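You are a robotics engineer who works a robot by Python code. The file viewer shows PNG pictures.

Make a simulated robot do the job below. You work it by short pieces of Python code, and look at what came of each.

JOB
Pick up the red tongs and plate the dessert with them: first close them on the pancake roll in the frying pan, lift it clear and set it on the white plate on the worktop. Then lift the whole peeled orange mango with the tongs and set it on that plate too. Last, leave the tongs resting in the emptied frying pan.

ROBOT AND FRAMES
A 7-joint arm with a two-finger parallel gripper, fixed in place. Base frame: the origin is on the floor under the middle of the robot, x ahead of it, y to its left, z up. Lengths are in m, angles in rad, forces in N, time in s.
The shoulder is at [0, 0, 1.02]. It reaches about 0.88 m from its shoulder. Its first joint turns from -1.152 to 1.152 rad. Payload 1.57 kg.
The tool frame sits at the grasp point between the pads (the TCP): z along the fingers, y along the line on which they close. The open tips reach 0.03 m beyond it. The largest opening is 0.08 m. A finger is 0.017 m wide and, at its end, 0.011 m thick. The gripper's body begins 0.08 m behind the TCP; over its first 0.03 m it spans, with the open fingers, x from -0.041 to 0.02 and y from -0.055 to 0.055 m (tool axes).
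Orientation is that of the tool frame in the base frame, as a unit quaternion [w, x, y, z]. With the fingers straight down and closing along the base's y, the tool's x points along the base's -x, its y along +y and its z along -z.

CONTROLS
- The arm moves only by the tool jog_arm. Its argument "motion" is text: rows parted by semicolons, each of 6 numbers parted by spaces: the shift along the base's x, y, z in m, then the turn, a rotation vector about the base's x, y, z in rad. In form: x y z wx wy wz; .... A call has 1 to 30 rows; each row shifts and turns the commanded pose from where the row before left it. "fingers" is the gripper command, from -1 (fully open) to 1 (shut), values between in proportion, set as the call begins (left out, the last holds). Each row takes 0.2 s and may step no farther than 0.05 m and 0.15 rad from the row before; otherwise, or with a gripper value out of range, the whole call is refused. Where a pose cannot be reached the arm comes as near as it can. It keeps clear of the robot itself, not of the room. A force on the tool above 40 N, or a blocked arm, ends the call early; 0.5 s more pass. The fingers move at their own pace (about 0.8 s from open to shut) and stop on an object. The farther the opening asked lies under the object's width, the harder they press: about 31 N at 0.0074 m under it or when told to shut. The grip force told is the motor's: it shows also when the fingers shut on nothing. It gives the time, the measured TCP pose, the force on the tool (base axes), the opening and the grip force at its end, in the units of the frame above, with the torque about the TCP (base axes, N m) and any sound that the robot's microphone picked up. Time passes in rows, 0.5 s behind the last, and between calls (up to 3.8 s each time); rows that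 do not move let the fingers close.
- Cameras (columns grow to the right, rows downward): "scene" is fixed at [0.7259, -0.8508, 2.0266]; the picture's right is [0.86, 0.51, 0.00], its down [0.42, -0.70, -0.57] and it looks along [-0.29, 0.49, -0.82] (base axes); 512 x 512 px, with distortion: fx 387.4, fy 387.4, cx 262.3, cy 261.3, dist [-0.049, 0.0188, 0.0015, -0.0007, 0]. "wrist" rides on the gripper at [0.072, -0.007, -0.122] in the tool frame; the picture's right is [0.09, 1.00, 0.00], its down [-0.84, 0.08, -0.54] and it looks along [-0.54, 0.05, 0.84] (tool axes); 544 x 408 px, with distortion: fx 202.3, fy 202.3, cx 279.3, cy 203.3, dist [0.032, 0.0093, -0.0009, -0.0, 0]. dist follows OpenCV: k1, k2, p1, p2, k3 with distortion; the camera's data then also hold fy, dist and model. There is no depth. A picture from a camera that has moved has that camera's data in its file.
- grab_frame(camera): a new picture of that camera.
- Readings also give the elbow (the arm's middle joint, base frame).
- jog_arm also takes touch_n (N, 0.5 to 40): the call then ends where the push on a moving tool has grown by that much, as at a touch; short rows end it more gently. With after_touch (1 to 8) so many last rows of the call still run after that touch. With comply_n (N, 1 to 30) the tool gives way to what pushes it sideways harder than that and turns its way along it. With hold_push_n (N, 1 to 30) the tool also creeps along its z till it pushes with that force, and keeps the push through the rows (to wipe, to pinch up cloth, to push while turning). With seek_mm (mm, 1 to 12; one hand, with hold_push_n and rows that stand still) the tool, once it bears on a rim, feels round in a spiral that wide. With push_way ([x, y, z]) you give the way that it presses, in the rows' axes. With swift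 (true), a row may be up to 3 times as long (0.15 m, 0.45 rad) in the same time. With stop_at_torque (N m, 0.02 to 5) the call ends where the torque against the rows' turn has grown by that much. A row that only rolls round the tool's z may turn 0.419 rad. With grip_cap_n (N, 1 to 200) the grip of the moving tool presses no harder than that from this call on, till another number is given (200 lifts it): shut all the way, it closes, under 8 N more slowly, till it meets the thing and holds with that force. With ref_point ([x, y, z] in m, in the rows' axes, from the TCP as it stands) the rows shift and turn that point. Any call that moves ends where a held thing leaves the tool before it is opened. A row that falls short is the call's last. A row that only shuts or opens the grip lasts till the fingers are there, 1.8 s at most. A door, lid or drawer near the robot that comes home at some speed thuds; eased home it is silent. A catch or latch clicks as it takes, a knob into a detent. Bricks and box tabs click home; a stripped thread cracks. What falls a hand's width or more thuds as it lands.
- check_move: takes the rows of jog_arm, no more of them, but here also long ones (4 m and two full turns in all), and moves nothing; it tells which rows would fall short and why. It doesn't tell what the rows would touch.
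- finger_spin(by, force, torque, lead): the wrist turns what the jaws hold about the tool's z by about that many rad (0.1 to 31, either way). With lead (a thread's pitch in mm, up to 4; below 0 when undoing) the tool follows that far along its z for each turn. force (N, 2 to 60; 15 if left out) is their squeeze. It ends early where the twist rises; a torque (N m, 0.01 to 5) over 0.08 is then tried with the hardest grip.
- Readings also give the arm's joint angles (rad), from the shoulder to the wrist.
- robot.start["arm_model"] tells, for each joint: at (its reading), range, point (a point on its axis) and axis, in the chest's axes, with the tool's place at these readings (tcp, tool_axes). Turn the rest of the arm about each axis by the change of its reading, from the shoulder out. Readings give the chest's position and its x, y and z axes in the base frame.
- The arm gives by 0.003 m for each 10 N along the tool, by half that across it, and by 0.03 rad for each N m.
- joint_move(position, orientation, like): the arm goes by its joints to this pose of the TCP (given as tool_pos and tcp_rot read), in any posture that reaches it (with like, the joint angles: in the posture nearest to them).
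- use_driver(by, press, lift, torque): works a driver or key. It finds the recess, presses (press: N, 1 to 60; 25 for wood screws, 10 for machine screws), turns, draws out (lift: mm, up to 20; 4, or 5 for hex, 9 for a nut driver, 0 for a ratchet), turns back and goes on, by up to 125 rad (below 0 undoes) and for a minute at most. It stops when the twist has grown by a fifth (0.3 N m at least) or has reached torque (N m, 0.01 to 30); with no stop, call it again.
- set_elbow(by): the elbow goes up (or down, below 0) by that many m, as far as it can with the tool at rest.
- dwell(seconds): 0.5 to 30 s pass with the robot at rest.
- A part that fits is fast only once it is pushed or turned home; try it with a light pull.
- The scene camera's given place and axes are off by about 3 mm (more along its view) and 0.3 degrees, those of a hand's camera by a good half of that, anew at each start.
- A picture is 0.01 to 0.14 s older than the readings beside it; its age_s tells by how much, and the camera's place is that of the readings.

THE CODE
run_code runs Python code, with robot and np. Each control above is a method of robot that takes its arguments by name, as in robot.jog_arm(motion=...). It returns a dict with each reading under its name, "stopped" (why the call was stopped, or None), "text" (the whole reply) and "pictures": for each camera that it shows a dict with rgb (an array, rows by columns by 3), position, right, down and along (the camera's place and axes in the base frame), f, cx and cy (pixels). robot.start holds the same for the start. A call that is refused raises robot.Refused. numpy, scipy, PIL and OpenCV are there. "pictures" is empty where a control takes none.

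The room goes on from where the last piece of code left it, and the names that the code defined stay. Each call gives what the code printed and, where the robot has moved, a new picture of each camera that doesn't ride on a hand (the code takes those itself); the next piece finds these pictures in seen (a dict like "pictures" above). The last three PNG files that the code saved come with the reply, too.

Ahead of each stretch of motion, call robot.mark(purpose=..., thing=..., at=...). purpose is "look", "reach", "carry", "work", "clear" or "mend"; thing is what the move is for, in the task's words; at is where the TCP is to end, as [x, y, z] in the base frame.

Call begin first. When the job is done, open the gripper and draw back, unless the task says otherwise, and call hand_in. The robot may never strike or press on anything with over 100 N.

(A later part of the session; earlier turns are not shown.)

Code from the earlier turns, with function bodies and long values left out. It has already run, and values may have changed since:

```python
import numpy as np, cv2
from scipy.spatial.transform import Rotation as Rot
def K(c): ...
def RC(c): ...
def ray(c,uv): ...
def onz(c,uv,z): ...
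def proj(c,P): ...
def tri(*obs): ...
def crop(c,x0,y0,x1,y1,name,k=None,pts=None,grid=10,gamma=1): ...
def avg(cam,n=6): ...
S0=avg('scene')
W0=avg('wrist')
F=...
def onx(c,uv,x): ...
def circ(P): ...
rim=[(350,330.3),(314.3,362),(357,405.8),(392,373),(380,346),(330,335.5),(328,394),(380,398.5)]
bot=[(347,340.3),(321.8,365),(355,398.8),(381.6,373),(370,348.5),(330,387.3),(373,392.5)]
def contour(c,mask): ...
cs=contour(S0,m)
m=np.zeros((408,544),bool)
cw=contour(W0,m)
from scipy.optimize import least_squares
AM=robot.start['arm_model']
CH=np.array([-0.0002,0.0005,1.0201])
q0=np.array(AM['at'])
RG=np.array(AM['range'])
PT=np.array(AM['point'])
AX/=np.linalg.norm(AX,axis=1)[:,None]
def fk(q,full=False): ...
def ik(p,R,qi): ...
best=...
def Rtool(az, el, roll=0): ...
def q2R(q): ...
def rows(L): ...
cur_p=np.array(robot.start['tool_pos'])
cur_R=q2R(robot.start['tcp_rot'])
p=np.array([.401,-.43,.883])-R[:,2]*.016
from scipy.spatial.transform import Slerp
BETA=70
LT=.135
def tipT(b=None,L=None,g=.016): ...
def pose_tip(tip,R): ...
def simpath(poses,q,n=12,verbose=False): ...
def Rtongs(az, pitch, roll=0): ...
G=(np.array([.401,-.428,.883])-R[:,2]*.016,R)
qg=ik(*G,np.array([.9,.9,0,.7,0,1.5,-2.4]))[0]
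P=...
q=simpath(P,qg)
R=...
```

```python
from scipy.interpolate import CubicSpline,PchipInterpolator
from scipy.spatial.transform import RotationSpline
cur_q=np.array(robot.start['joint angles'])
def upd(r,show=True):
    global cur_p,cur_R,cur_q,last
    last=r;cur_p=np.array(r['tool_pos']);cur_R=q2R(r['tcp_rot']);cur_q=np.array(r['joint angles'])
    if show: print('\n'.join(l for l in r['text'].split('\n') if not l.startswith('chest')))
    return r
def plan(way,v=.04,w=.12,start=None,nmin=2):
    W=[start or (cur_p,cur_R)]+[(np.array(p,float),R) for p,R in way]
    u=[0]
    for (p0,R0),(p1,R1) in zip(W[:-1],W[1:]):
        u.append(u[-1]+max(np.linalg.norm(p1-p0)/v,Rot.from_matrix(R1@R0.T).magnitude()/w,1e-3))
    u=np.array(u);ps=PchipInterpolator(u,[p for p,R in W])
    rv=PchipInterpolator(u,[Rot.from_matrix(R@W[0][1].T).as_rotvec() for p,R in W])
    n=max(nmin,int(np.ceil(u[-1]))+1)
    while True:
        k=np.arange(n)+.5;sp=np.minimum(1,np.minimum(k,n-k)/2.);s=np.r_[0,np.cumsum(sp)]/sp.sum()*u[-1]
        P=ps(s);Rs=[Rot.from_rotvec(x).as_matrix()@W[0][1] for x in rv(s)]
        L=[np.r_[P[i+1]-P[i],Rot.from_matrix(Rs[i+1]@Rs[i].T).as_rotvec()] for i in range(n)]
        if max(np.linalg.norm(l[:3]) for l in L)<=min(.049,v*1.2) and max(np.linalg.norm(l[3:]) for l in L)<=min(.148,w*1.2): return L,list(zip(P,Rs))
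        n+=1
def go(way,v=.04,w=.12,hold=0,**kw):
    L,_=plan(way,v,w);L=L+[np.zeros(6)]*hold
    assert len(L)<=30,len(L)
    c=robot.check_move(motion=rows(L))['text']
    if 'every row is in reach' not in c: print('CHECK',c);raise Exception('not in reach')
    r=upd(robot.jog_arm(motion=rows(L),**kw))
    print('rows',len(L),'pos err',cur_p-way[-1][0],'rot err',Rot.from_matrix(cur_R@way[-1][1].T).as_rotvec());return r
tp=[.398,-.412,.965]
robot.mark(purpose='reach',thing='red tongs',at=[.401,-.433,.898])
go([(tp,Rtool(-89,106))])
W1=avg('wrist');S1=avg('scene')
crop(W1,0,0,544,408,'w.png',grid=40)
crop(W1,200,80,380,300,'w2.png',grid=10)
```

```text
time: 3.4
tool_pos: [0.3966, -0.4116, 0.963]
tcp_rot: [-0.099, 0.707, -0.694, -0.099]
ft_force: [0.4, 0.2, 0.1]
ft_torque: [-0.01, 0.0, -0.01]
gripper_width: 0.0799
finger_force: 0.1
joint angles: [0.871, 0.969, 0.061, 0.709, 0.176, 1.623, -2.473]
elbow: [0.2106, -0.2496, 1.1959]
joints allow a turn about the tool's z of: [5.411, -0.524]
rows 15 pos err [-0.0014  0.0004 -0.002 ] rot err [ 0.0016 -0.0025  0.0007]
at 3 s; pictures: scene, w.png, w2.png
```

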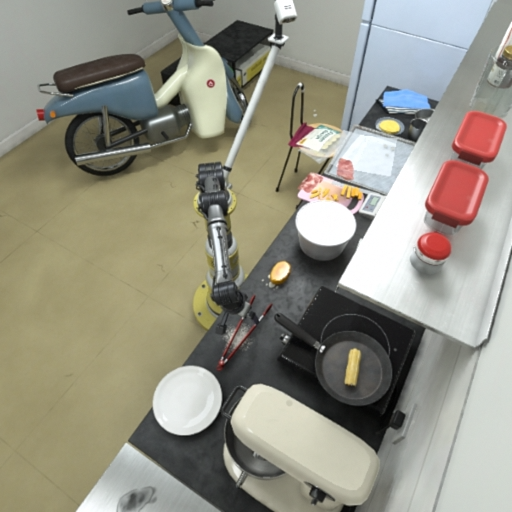

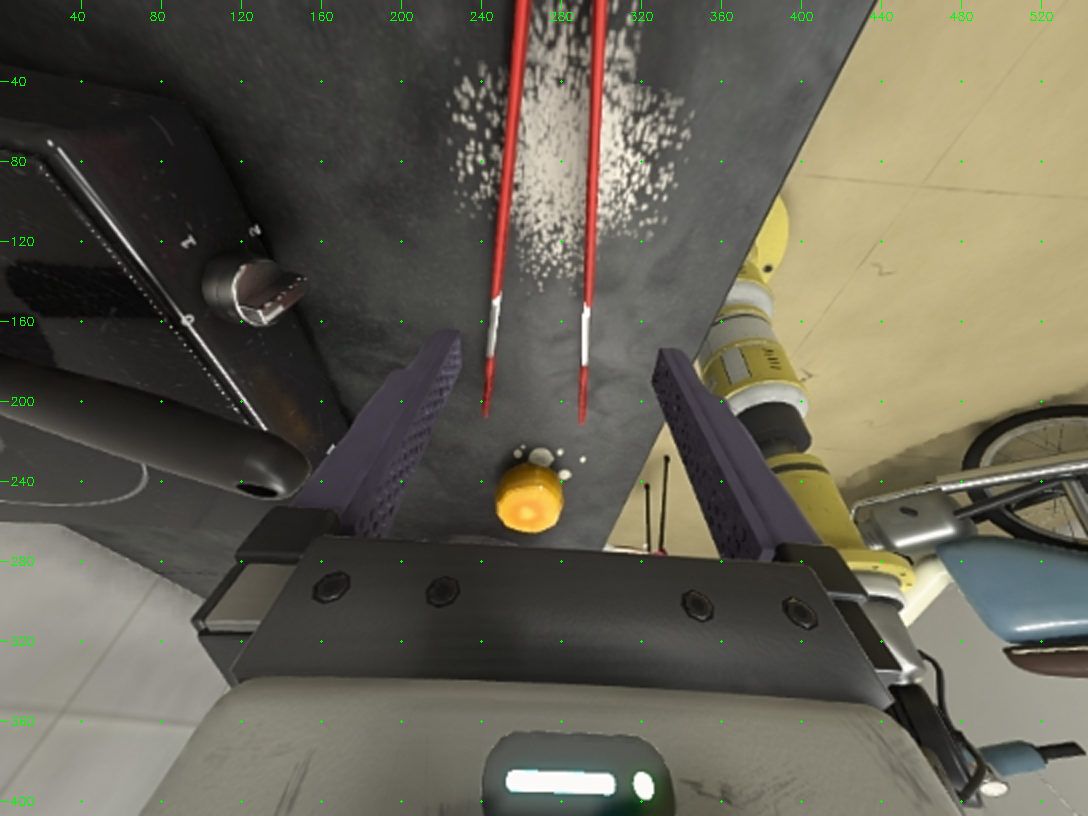

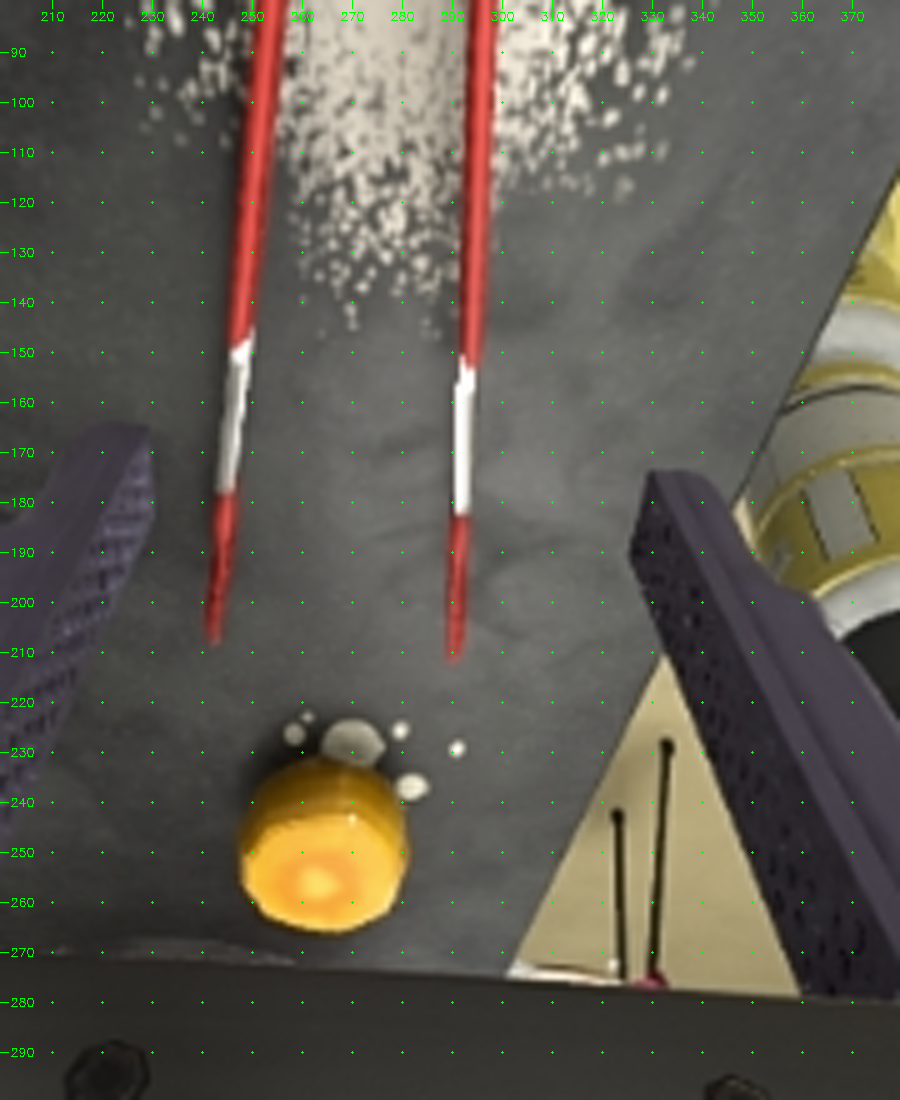

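```python
print(last['tcp_rot'],last['tool_pos'])
F1={'drop1':(291,229.3),'drop2':(279.7,225.7),'drop3':(261,223),'tipN':(290.2,211.5),'tipF':(242.2,208.3),'padN':(291.6,182.5),'padF':(244.7,178),'hF':(247.7,147.5)}
for k,u in F1.items(): print(k,*tri((W0,F[k][1]),(W1,u)),*tri((S0,F[k][0]),(W0,F[k][1]),(W1,u)))
# arm edges
im=W1['rgb'].astype(float);red=im[...,0]-im[...,1]
for v in list(range(5,146,15))+[186,192,198,204]:
    row=red[v,230:310];out=[]
    for a,b in ((0,42),(45,80)):
        s_=row[a:b];th=s_.max()*.5;i=np.where(s_>th)[0];l,r_=i[0],i[-1]
        ul=l-(s_[l]-th)/(s_[l]-s_[l-1]);ur=r_+(s_[r_]-th)/(s_[r_]-s_[r_+1])
        out+= [onz(W1,(230+a+ul,v),.884),onz(W1,(230+a+ur,v),.884)]
    print(v,[o[:2].round(4).tolist() for o in out])
# mango ellipsoid
def subcont(c,box,fn,th,k=6):
    x0,y0,x1,y1=box;a=cv2.resize(c['rgb'][y0:y1,x0:x1].astype(np.float32),None,fx=k,fy=k,interpolation=cv2.INTER_CUBIC)
    cc=contour(c,fn(a)>th);return (cc+.5)/k-.5+[x0,y0]
mW1=subcont(W1,(240,225,290,270),lambda a:(a[...,0]-a[...,2])/(a[...,0]+20),.42)
mW0=subcont(W0,(295,175,340,215),lambda a:(a[...,0]-a[...,2]),95);mW0=mW0[(mW0[:,0]<325)|((mW0[:,1]>207.5)&(mW0[:,0]<330))]
mS=subcont(S0,(262,252,298,290),lambda a:np.where(a[...,0]-a[...,2]>25,a[...,0]+.3*(a[...,0]-a[...,2]),0),185)
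def sil_res(x,obs):
    Rz=Rot.from_euler('z',x[6]).as_matrix();res=[]
    for O,D in obs:
        o=((O-x[:3])@Rz)/x[3:6];d=(D@Rz)/x[3:6];d/=np.linalg.norm(d,axis=1)[:,None]
        res.append((np.linalg.norm(np.cross(o,d),axis=1)-1)*.03)
    return np.concatenate(res)
def rays(c,P): return np.array(c['position']),np.array([ray(c,p)[1] for p in P])
mobs=[rays(W1,mW1[::6]),rays(W0,mW0[::6]),rays(S0,mS[::10])]
s=least_squares(sil_res,[.398,-.176,.89,.03,.045,.02,0],args=(mobs,));print(s.x,np.std(s.fun))
s=least_squares(sil_res,[.398,-.176,.89,.03,.045,.02,0],args=(mobs[:2],));print(s.x,np.std(s.fun))
crop(W1,230,170,310,275,'w.png',pts=mW1[::6]);crop(S0,260,250,300,295,'s.png',pts=mS[::6]);crop(W0,220,165,345,220,'w2.png',pts=mW0[::6])
```

```text
[-0.099, 0.707, -0.694, -0.099] [0.3966, -0.4116, 0.963]
drop1 [ 0.357  -0.2209  0.8631] [0.0002, 0.0002] [ 0.3551 -0.2211  0.8655] [0.0033, 0.0006, 0.0028]
drop2 [ 0.3777 -0.2291  0.8632] [0.0004, 0.0004] [ 0.3757 -0.2295  0.8657] [0.0031, 0.0004, 0.0029]
drop3 [ 0.4098 -0.2327  0.8635] [0.0004, 0.0004] [ 0.408  -0.2331  0.8658] [0.0026, 0.0001, 0.0025]
tipN [ 0.369  -0.2938  0.8824] [0.0007, 0.0007] [ 0.3673 -0.2941  0.8845] [0.0026, 0.0, 0.0026]
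tipF [ 0.435  -0.292   0.8816] [0.0026, 0.0026] [ 0.4335 -0.2928  0.8834] [0.0017, 0.0021, 0.0035]
padN [ 0.3754 -0.3473  0.8804] [0.0006, 0.0006] [ 0.3733 -0.3475  0.8831] [0.0031, 0.0003, 0.003]
padF [ 0.4317 -0.3475  0.8805] [0.0012, 0.0012] [ 0.43   -0.3476  0.8828] [0.002, 0.001, 0.0026]
hF [ 0.4276 -0.3907  0.8808] [0.0012, 0.0012] [ 0.4254 -0.391   0.884 ] [0.0023, 0.001, 0.003]
5 [[0.4206, -0.4949], [0.4164, -0.4954], [0.3963, -0.4977], [0.3925, -0.4981]]
20 [[0.4212, -0.4882], [0.4169, -0.4888], [0.3955, -0.4912], [0.3916, -0.4916]]
35 [[0.4219, -0.4809], [0.4178, -0.4814], [0.3946, -0.484], [0.3906, -0.4844]]
50 [[0.4227, -0.4727], [0.4185, -0.4733], [0.3936, -0.4761], [0.3898, -0.4766]]
65 [[0.4237, -0.4637], [0.4195, -0.4642], [0.3924, -0.4674], [0.3886, -0.4678]]
80 [[0.4247, -0.4537], [0.4202, -0.4543], [0.3913, -0.4577], [0.3873, -0.4582]]
95 [[0.4259, -0.4426], [0.4212, -0.4432], [0.39, -0.447], [0.3858, -0.4475]]
110 [[0.4271, -0.4302], [0.4223, -0.4308], [0.3885, -0.4349], [0.3841, -0.4355]]
125 [[0.4286, -0.4162], [0.4236, -0.4168], [0.3868, -0.4214], [0.3823, -0.422]]
140 [[0.43, -0.4004], [0.4253, -0.401], [0.3848, -0.4062], [0.3802, -0.4067]]
186 [[0.4353, -0.3361], [0.4302, -0.3368], [0.378, -0.344], [0.3732, -0.3447]]
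192 [[0.4359, -0.3254], [0.4311, -0.3261], [0.3767, -0.3337], [0.3721, -0.3343]]
198 [[0.4374, -0.3138], [0.4326, -0.3145], [0.3752, -0.3226], [0.3706, -0.3233]]
204 [[0.4389, -0.3015], [0.4339, -0.3022], [0.3737, -0.3108], [0.369, -0.3115]]
[ 0.3985 -0.1721  0.8823  0.0317  0.0494  0.0252  0.0341] 0.0029334016451055705
[ 0.4007 -0.1692  0.8798  0.0319  0.0529  0.024  -0.0285] 0.000655925336148586
at 3 s; pictures: w.png, s.png, w2.png
```

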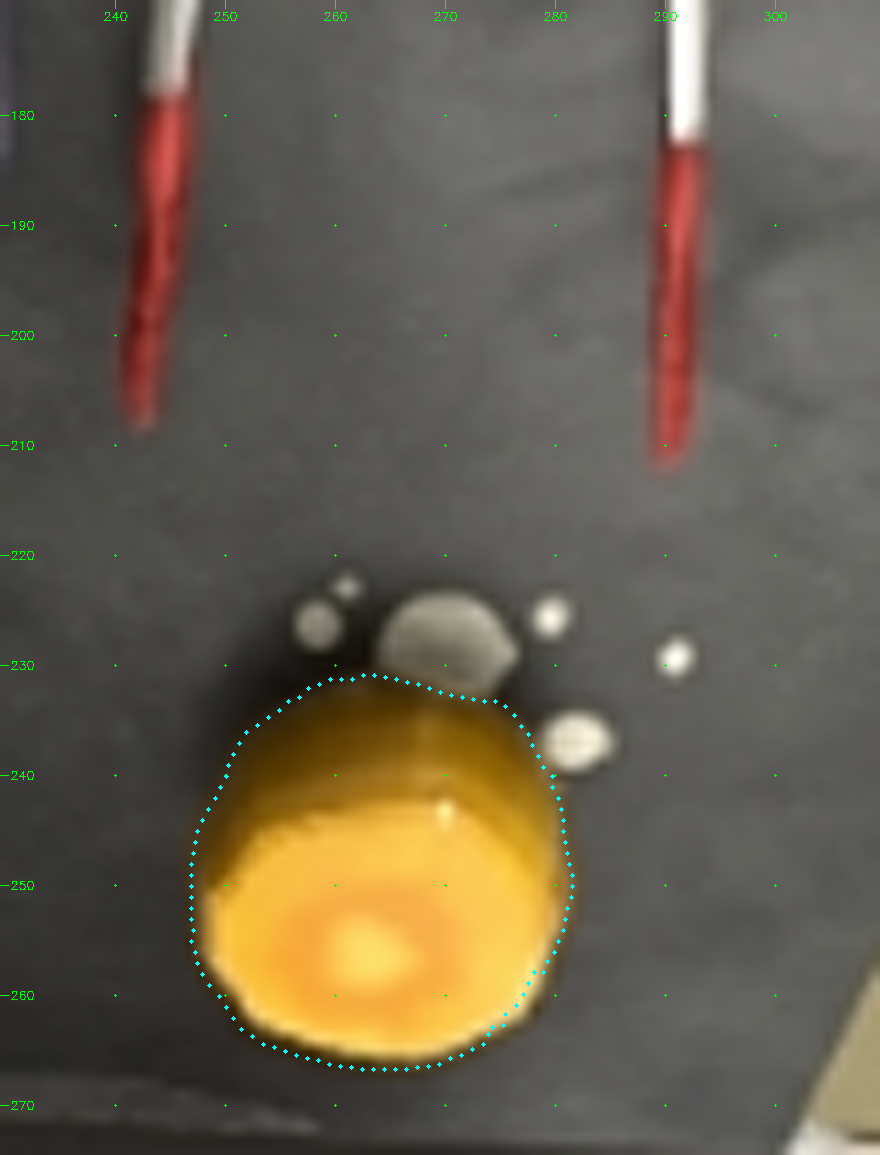

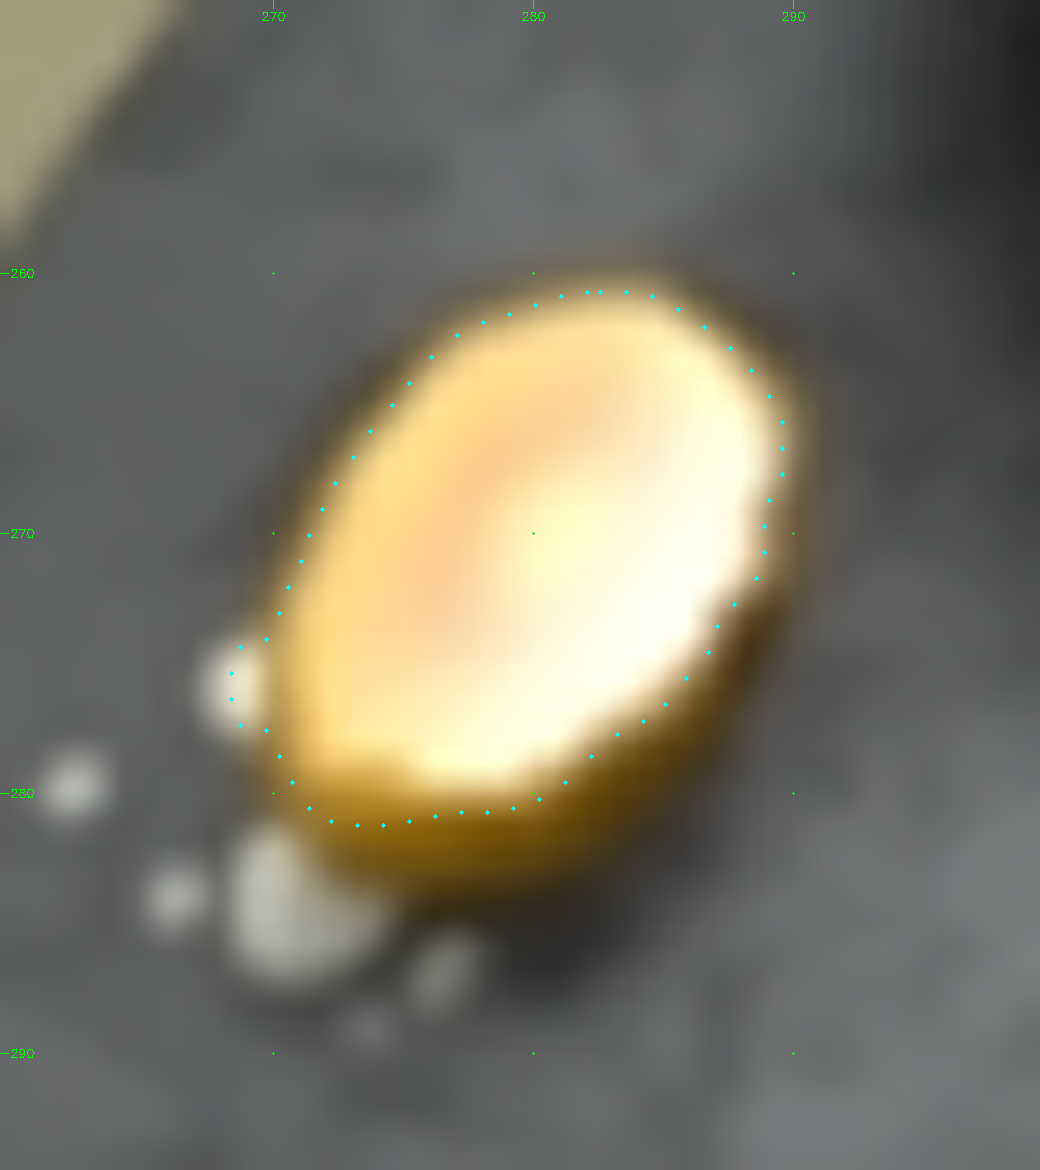

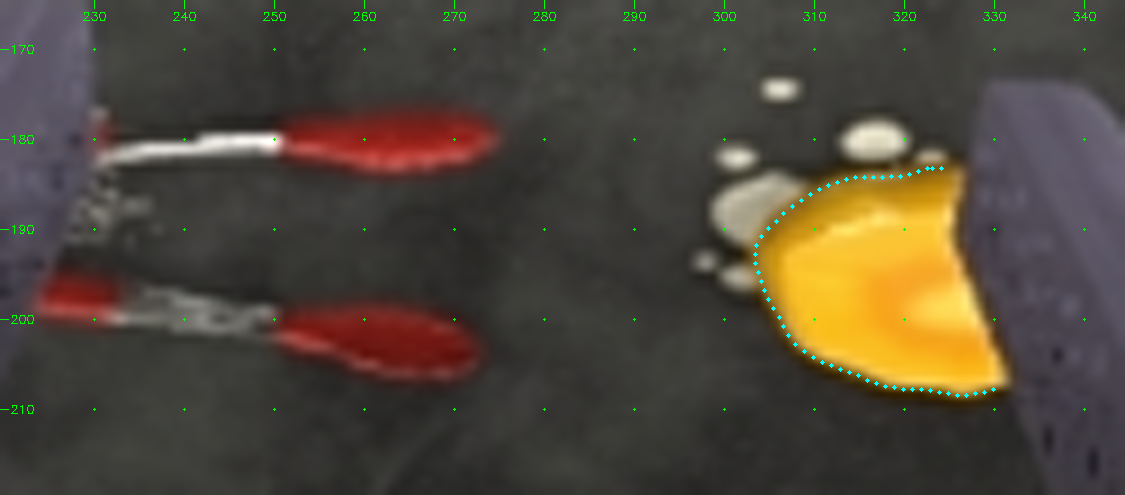

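```python
def tool2base(P,p=None,R=None): 
    p=cur_p if p is None else p;R=cur_R if R is None else R
    return np.atleast_2d(P)@R.T+p
pts=proj(W1,tool2base([[sx*.0085,sy*.04,z] for sx in(-1,1) for sy in (-1,1) for z in (.03,0,-.03)]))
print(pts)
crop(W1,190,150,250,215,'w.png',pts=pts,gamma=.7);crop(W1,310,155,370,220,'w2.png',pts=pts,gamma=.7)
pts=proj(S1,tool2base([[sx*.0085,sy*.04,z] for sx in(-1,1) for sy in (-1,1) for z in (.03,0,-.03)]+[[.072,-.007,-.122]]))
crop(S1,205,270,285,350,'s.png',pts=pts,gamma=.7)
print(RC(W1)@cur_R,(W1['position']-cur_p)@cur_R)
R0=q2R(robot.start['tcp_rot']);print(RC(W0)@R0,(W0['position']-robot.start['tool_pos'])@R0)
print(fk(cur_q)[0]-cur_p)
```

```text
[[229.7408 179.8404]
 [221.0892 198.4623]
 [208.7232 224.9164]
 [323.3167 187.7751]
 [330.6923 207.2238]
 [341.1392 234.6057]
 [228.8606 160.5946]
 [219.4867 176.9536]
 [205.7913 200.7122]
 [327.7701 169.4562]
 [336.4097 186.9201]
 [348.9053 212.0283]]
[[ 0.0938  0.9956  0.0014]
 [-0.8363  0.0795 -0.5425]
 [-0.5402  0.0497  0.8401]] [ 0.0711 -0.0054 -0.1241]
[[ 0.091   0.9958  0.0005]
 [-0.8367  0.0768 -0.5423]
 [-0.54    0.0489  0.8402]] [ 0.0733 -0.0063 -0.1227]
[-0.0009  0.0019 -0.0004]
at 3 s; pictures: w.png, w2.png, s.png
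```

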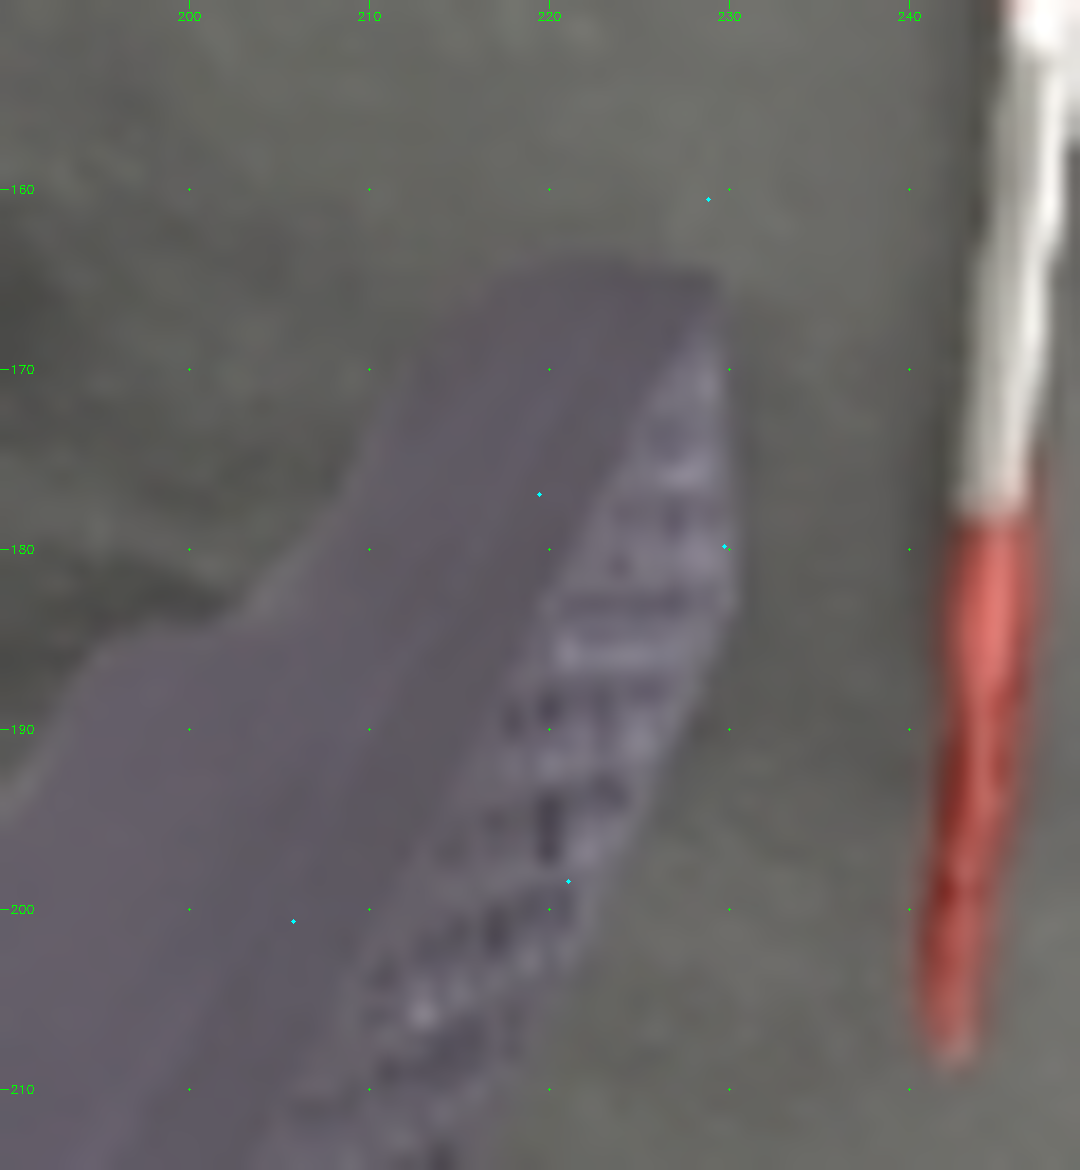

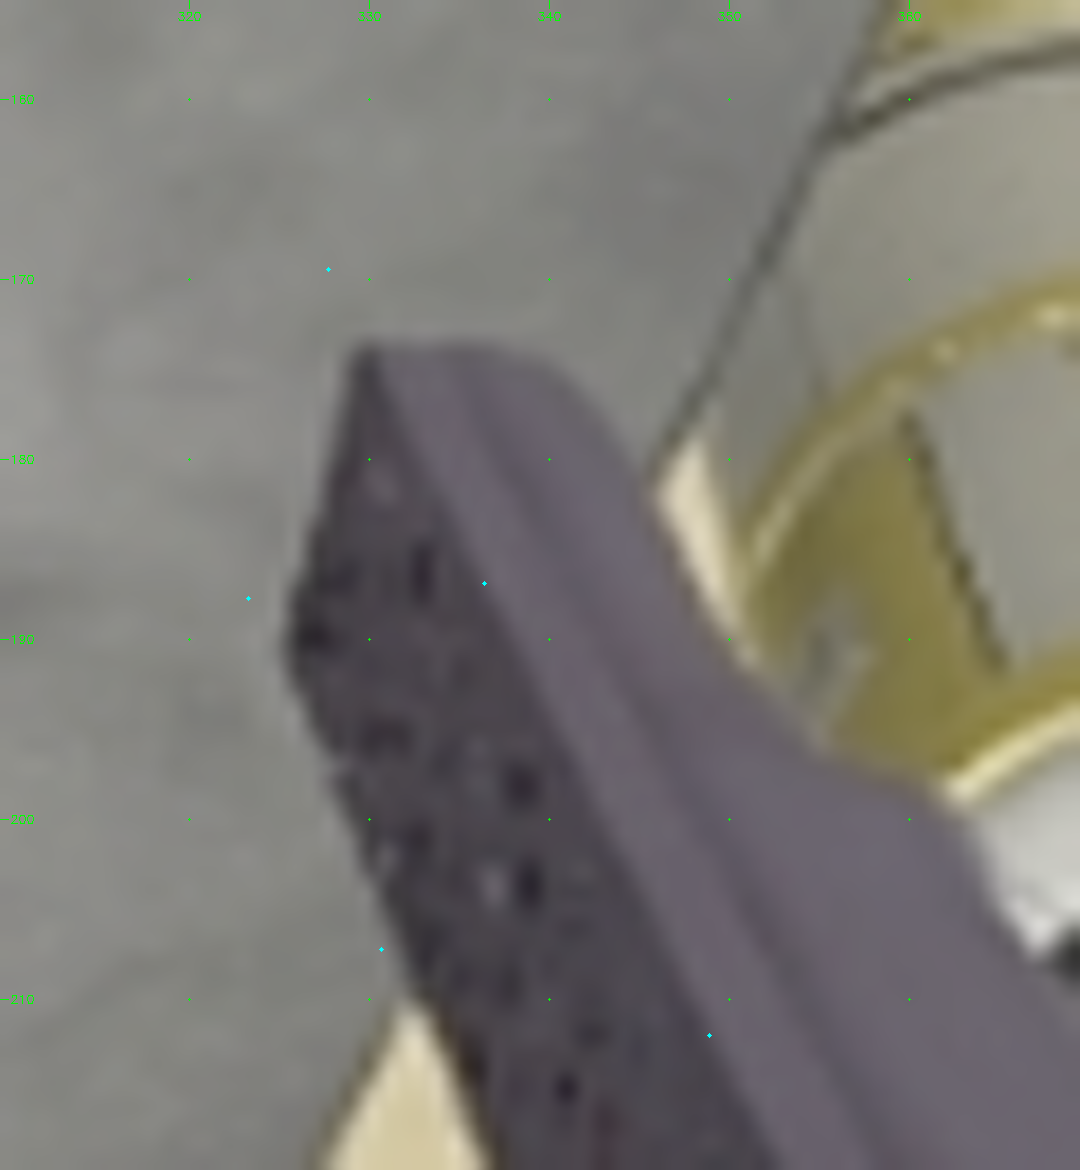

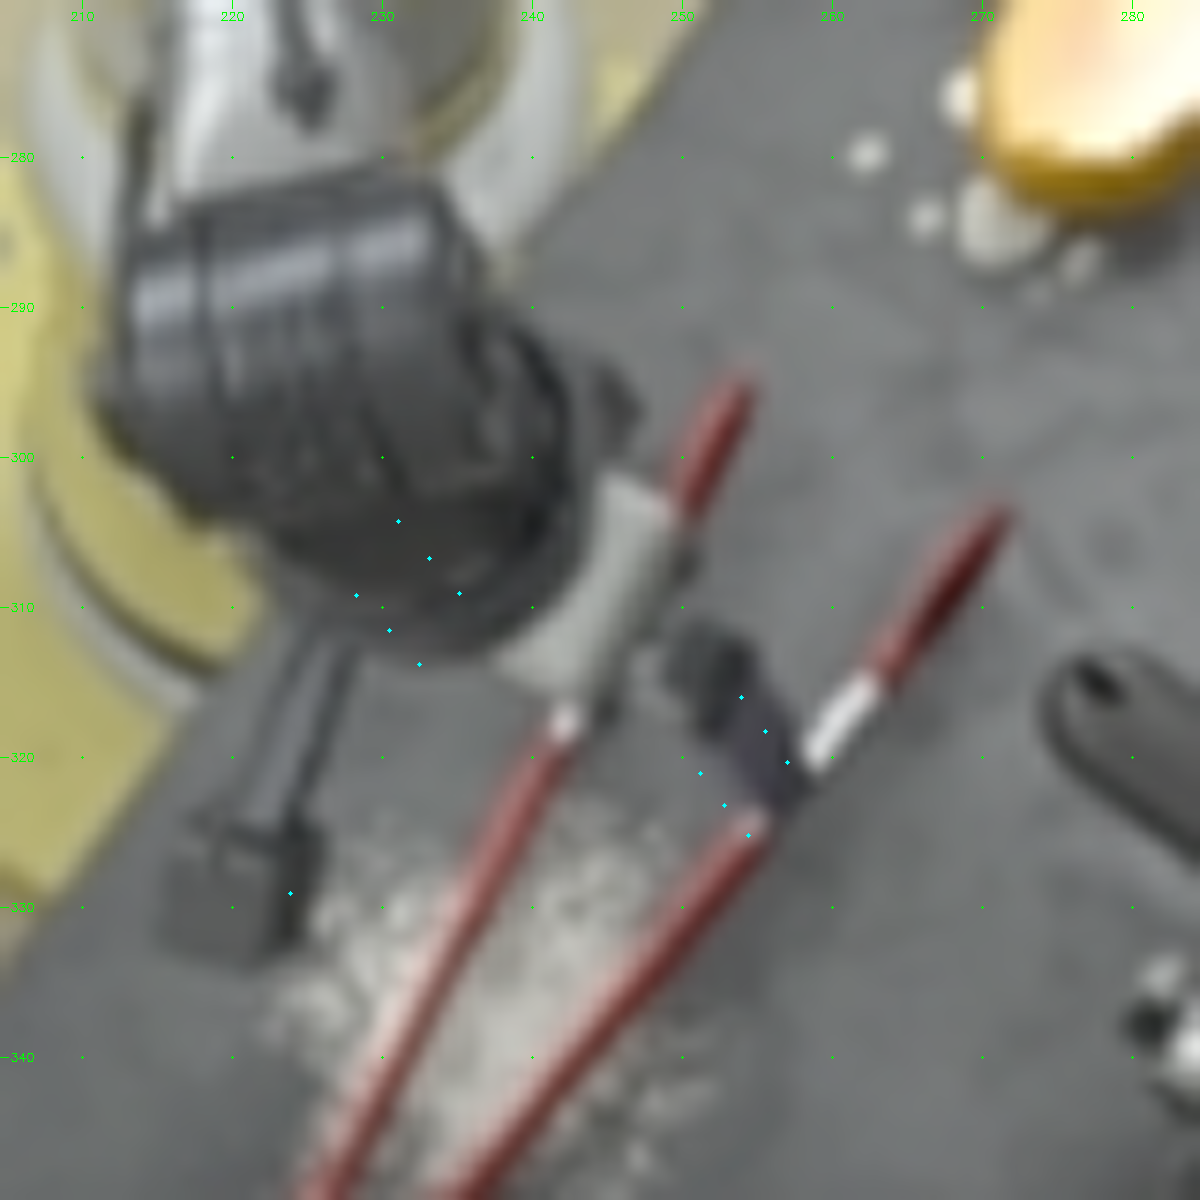

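```python
CAMP=np.array([.0722,-.0066,-.1222]);CAMR=Rot.from_matrix([RC(W1)@cur_R,RC(W0)@R0]).mean().as_matrix()
def fw(w): return float(np.clip(1-w/.04,-1,1))
def look(n=6):
    # wrist picture, with the tool pose fused from readings, joint angles and the camera's data
    c=avg('wrist',n);Rc=RC(c).T@CAMR;pf,Rf=fk(cur_q)
    R=Rot.from_matrix([Rc,cur_R,Rf]).mean().as_matrix();p=(c['position']-R@CAMP+cur_p+pf)/3
    c['raw']=(c['position'].copy(),RC(c),cur_p.copy(),cur_R.copy(),cur_q.copy())
    c['tp']=p;c['tR']=R;c['position']=p+R@CAMP;M=CAMR@R.T;c['right'],c['down'],c['along']=M
    return c
cmd_p=np.array([.3965,-.4107,.9642]);cmd_R=Rtool(-89,106)
def go(way,v=.04,w=.12,hold=0,**kw):
    global cmd_p,cmd_R
    L,_=plan(way,v,w,start=(cmd_p,cmd_R));L=L+[np.zeros(6)]*hold
    assert len(L)<=30,len(L)
    c=robot.check_move(motion=rows(L))['text']
    if 'every row is in reach' not in c: print('CHECK',c);raise Exception('not in reach')
    r=upd(robot.jog_arm(motion=rows(L),**kw))
    pf,Rf=fk(cur_q)
    print('rows',len(L),'pos err',cur_p-way[-1][0],pf-way[-1][0],'rot err',Rot.from_matrix(cur_R@way[-1][1].T).as_rotvec(),Rot.from_matrix(Rf@way[-1][1].T).as_rotvec())
    if r['stopped']: cmd_p=(cur_p+pf)/2;cmd_R=Rot.from_matrix([cur_R,Rf]).mean().as_matrix()
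    else: cmd_p=np.array(way[-1][0],float);cmd_R=way[-1][1]
    return r
BETA=76;LT=.157
Rg=Rtool(-89.2,104)
robot.mark(purpose='reach',thing='red tongs',at=[.406,-.454,.899])
go([([.405,-.449,.932],Rg),([.406,-.454,.907],Rg)],v=.02,fingers=fw(.056))
W2=look()
print(W2['tp'])
crop(W2,0,0,544,408,'w.png',grid=40)
crop(W2,200,130,350,290,'w2.png',grid=10)
```

```text
time: 4.9
tool_pos: [0.4073, -0.4544, 0.9078]
tcp_rot: [-0.086, 0.707, -0.696, -0.089]
ft_force: [1.8, -1.3, 0.3]
ft_torque: [0.0, -0.11, 0.03]
gripper_width: 0.0562
finger_force: 0.9
joint angles: [0.895, 1.278, -0.051, 0.396, 0.152, 1.714, -2.475]
elbow: [0.2249, -0.2811, 1.1084]
joints allow a turn about the tool's z of: [5.411, -0.524]
rows 5 pos err [ 0.0013 -0.0004  0.0008] [ 0.0008 -0.0001  0.0009] rot err [0.0038 0.0023 0.002 ] [0.0031 0.0002 0.0022]
[ 0.4065 -0.4541  0.908 ]
at 5 s; pictures: scene, w.png, w2.png
```

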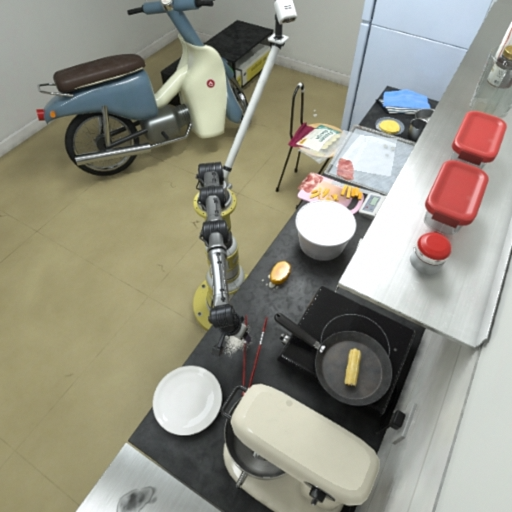

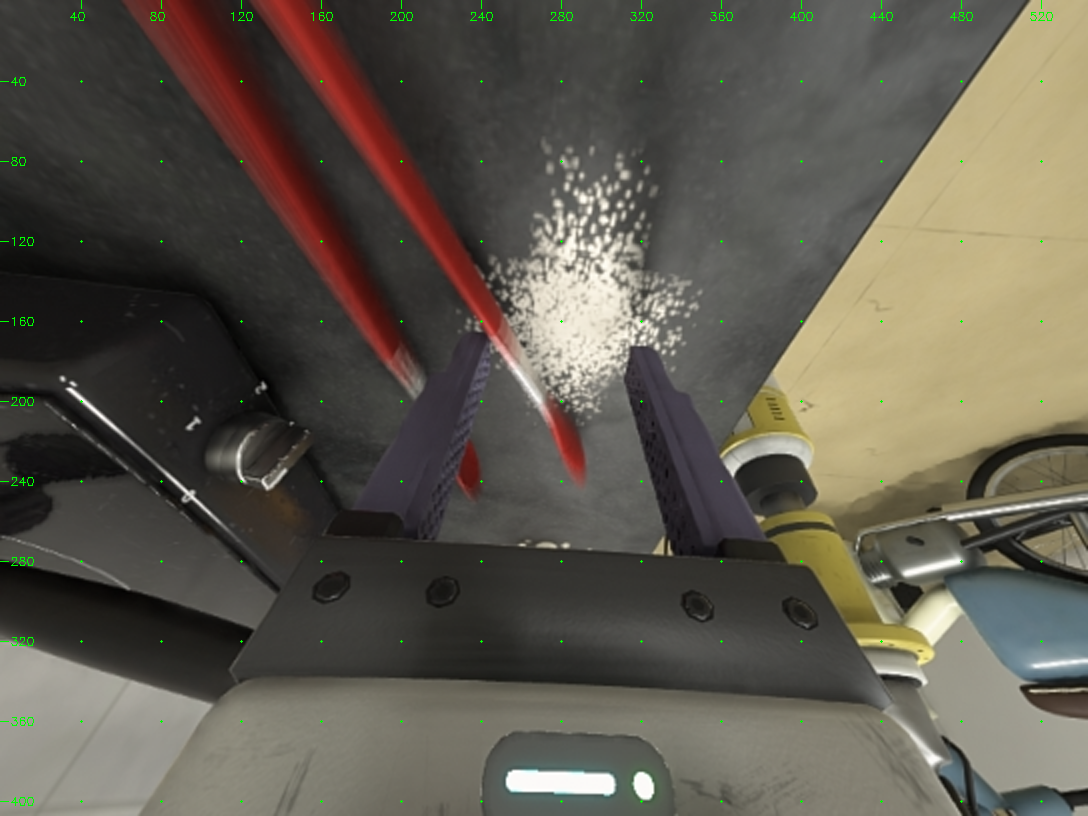

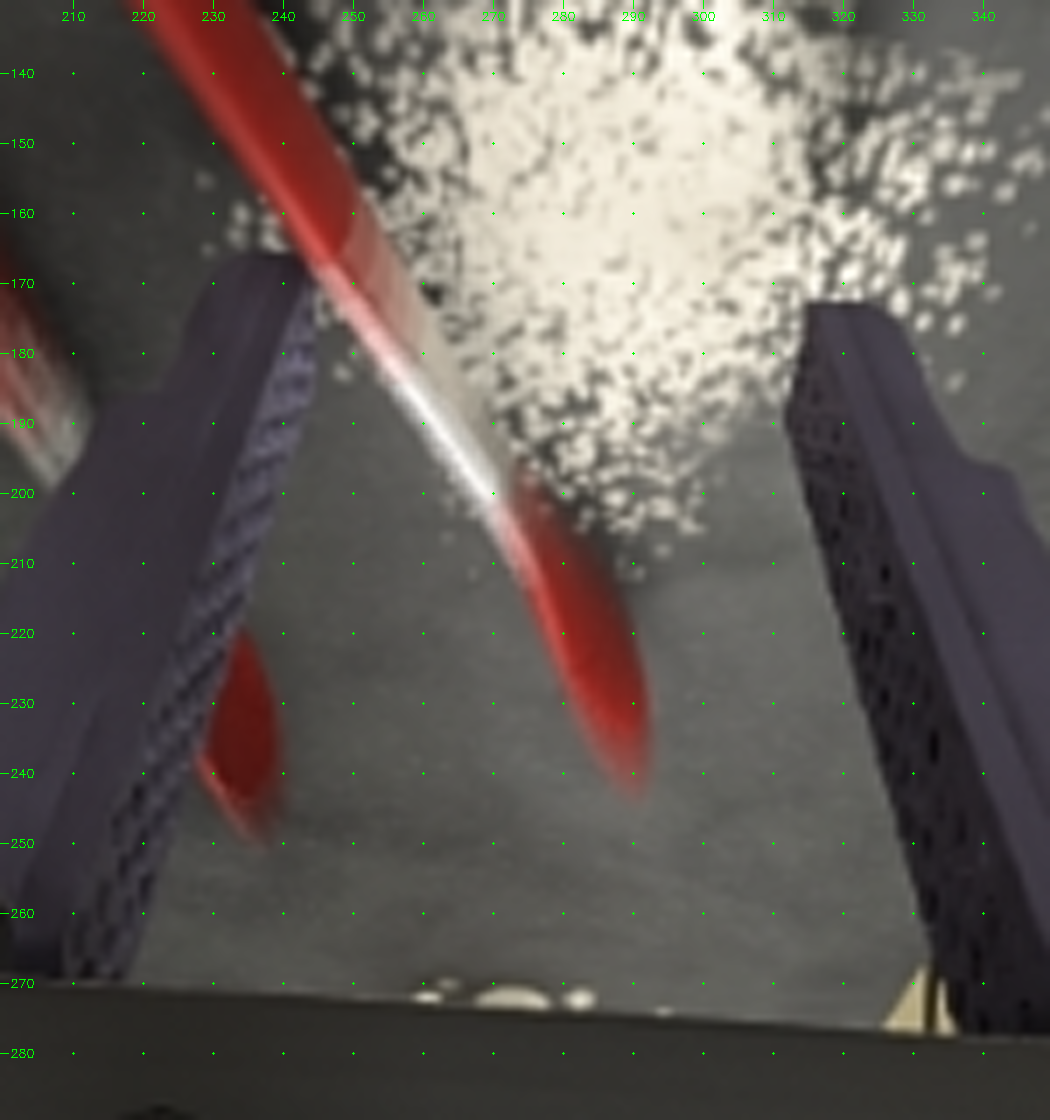

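```python
a=robot.grab_frame(camera='wrist');print(a['text'])
W3=look();S3=avg('scene')
b=robot.grab_frame(camera='wrist');print(b['text'])
d=np.abs(cv2.GaussianBlur(a['pictures']['wrist']['rgb'].astype(np.float32)-b['pictures']['wrist']['rgb'],(0,0),2));print(d.max())
crop(W3,0,0,544,408,'w.png',grid=40,gamma=.8)
crop(S3,200,290,320,420,'s.png',gamma=.7)
crop(seen['scene'],200,290,320,420,'s2.png',gamma=.7)
```

```text
taken
taken
9.268591
at 5 s; pictures: w.png, s.png, s2.png
```

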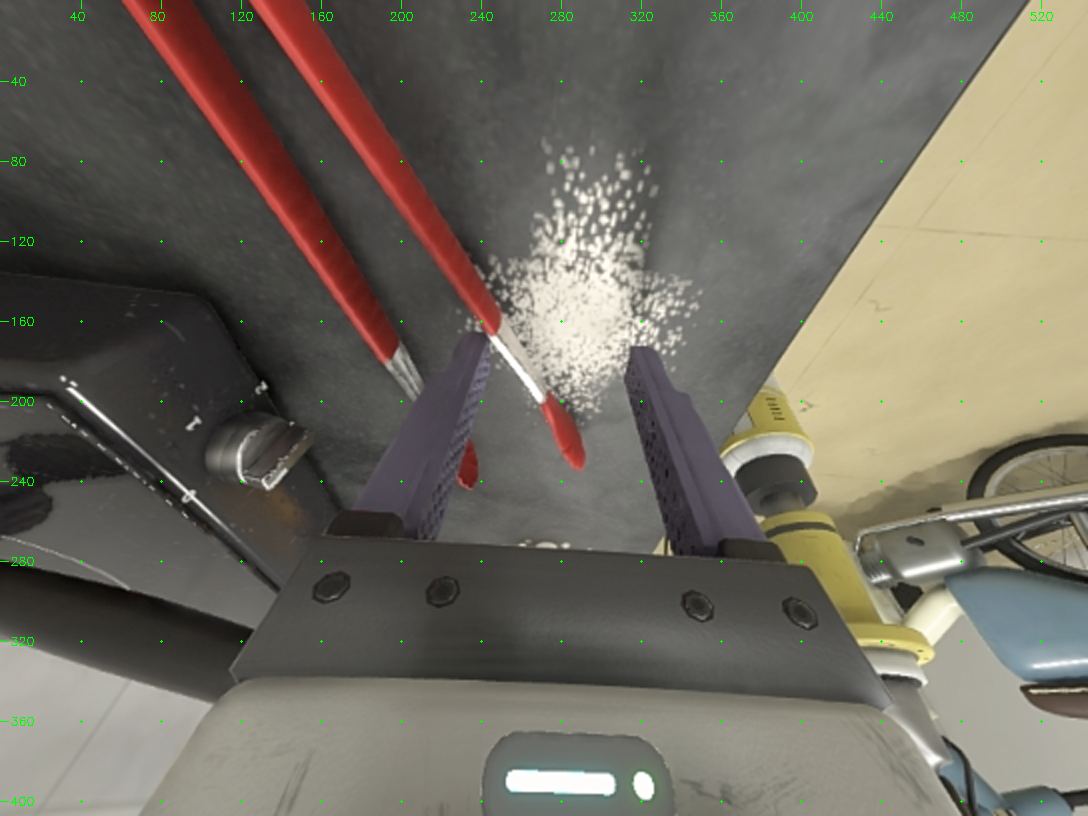

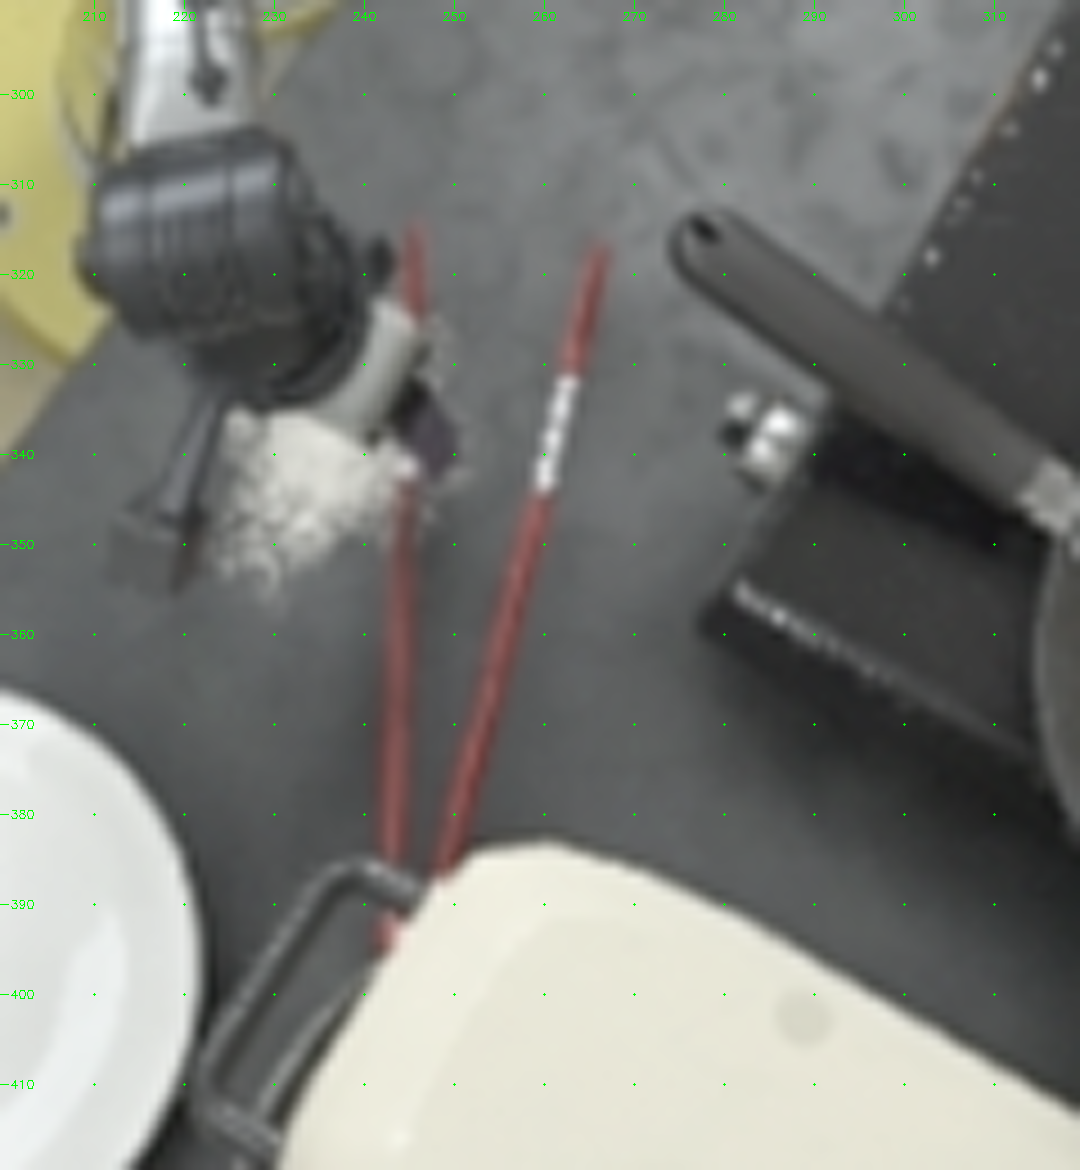

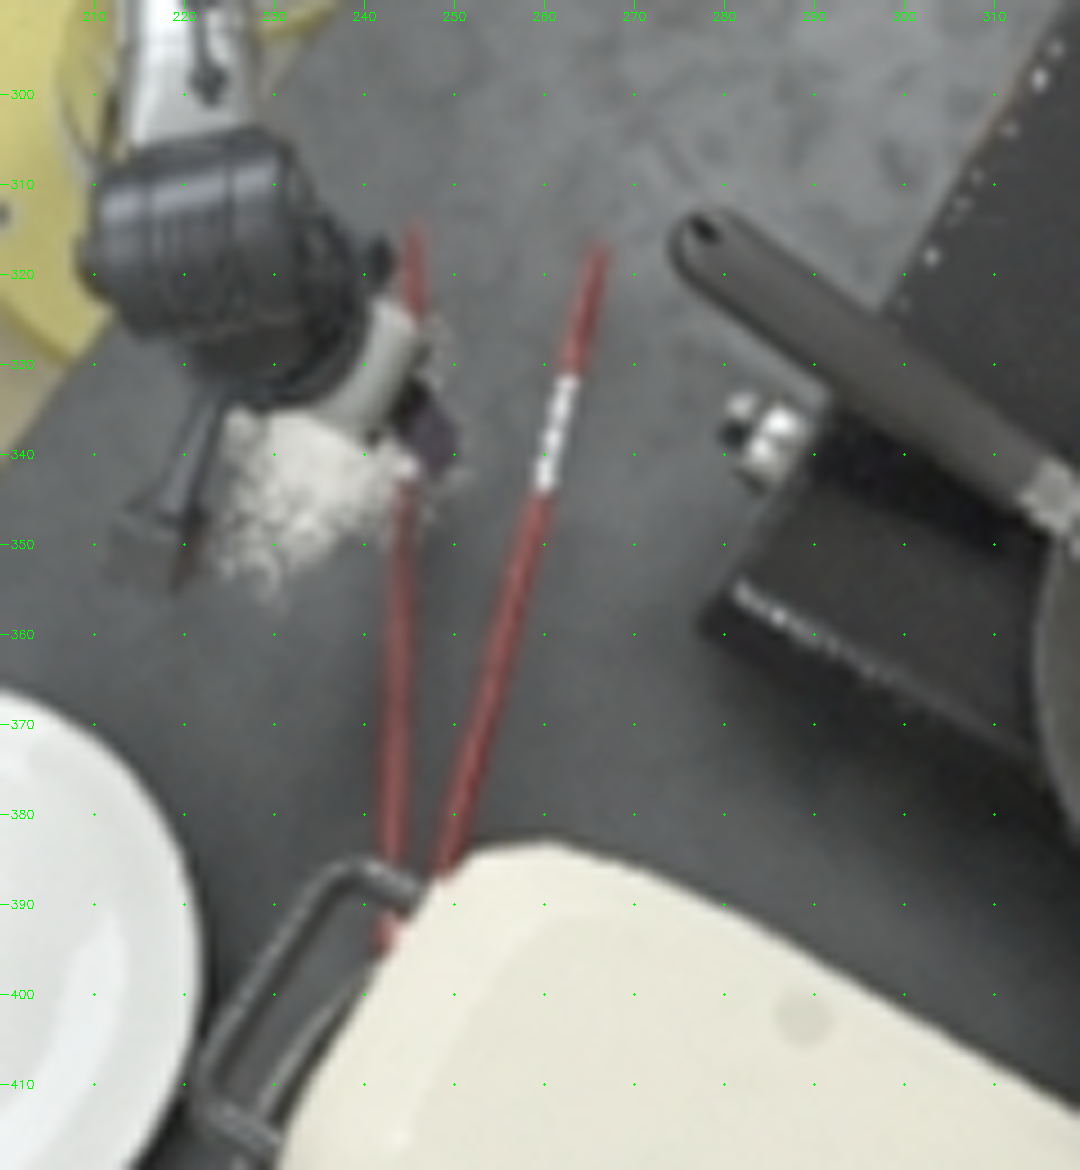

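```python
crop(W3,170,130,330,260,'w.png',gamma=.8)
for k,(a,b) in {'tipN':((245.6,314.3),(289.5,234)),'tipF':((266.4,316.3),(235.5,243.5)),'hF':((260,344.2),(196,177)),'hN':((244.7,343),(247.5,163))}.items(): print(k,*tri((S3,a),(W3,b)))
print([onz(W3,p,.88) for p in [(139,1),(289.5,234),(75,1),(235.5,243.5)]])
print([onz(S3,p,.885) for p in [(243.2,384),(245.6,314.3),(249.4,384),(266.4,316.3)]])
print('mixer base',[onz(W0,p,.875) for p in [(82,240),(92,226),(110,223),(135,225),(158,233)]])
print('bowl handle',[onz(S3,p,1.03) for p in [(238,386),(222,410)]])
print('knob',tri((W1,(152,140)),(W3,(155,217))),tri((W1,(126,160)),(W3,(131,242))))
print('handle tip',tri((W1,(129,244)),(W0,(232,254))))
```

```text
tipN [ 0.3836 -0.3743  0.8858] [0.0042, 0.0042]
tipF [ 0.4441 -0.346   0.8853] [0.0027, 0.0027]
hF [ 0.4735 -0.4386  0.8811] [0.0015, 0.0015]
hN [ 0.4308 -0.4606  0.8845] [0.0013, 0.0013]
[array([ 0.4785, -0.5388,  0.88  ]), array([ 0.3866, -0.3681,  0.88  ]), array([ 0.5059, -0.5343,  0.88  ]), array([ 0.4475, -0.3399,  0.88  ])]
[array([ 0.495 , -0.5716,  0.885 ]), array([ 0.379 , -0.3731,  0.885 ]), array([ 0.5107, -0.5623,  0.885 ]), array([ 0.4415, -0.3445,  0.885 ])]
mixer base [array([ 0.6022, -0.7987,  0.875 ]), array([ 0.5497, -0.7549,  0.875 ]), array([ 0.5358, -0.7078,  0.875 ]), array([ 0.5374, -0.6481,  0.875 ]), array([ 0.5607, -0.596 ,  0.875 ])]
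bowl handle [array([ 0.5155, -0.6183,  1.03  ]), array([ 0.5137, -0.6892,  1.03  ])]
knob (array([ 0.52  , -0.39  ,  0.8875]), [0.0005, 0.0005]) (array([ 0.534 , -0.3819,  0.9114]), [0.0016, 0.0016])
handle tip (array([ 0.4985, -0.3731,  0.9909]), [0.0002, 0.0002])
at 5 s; pictures: w.png
```

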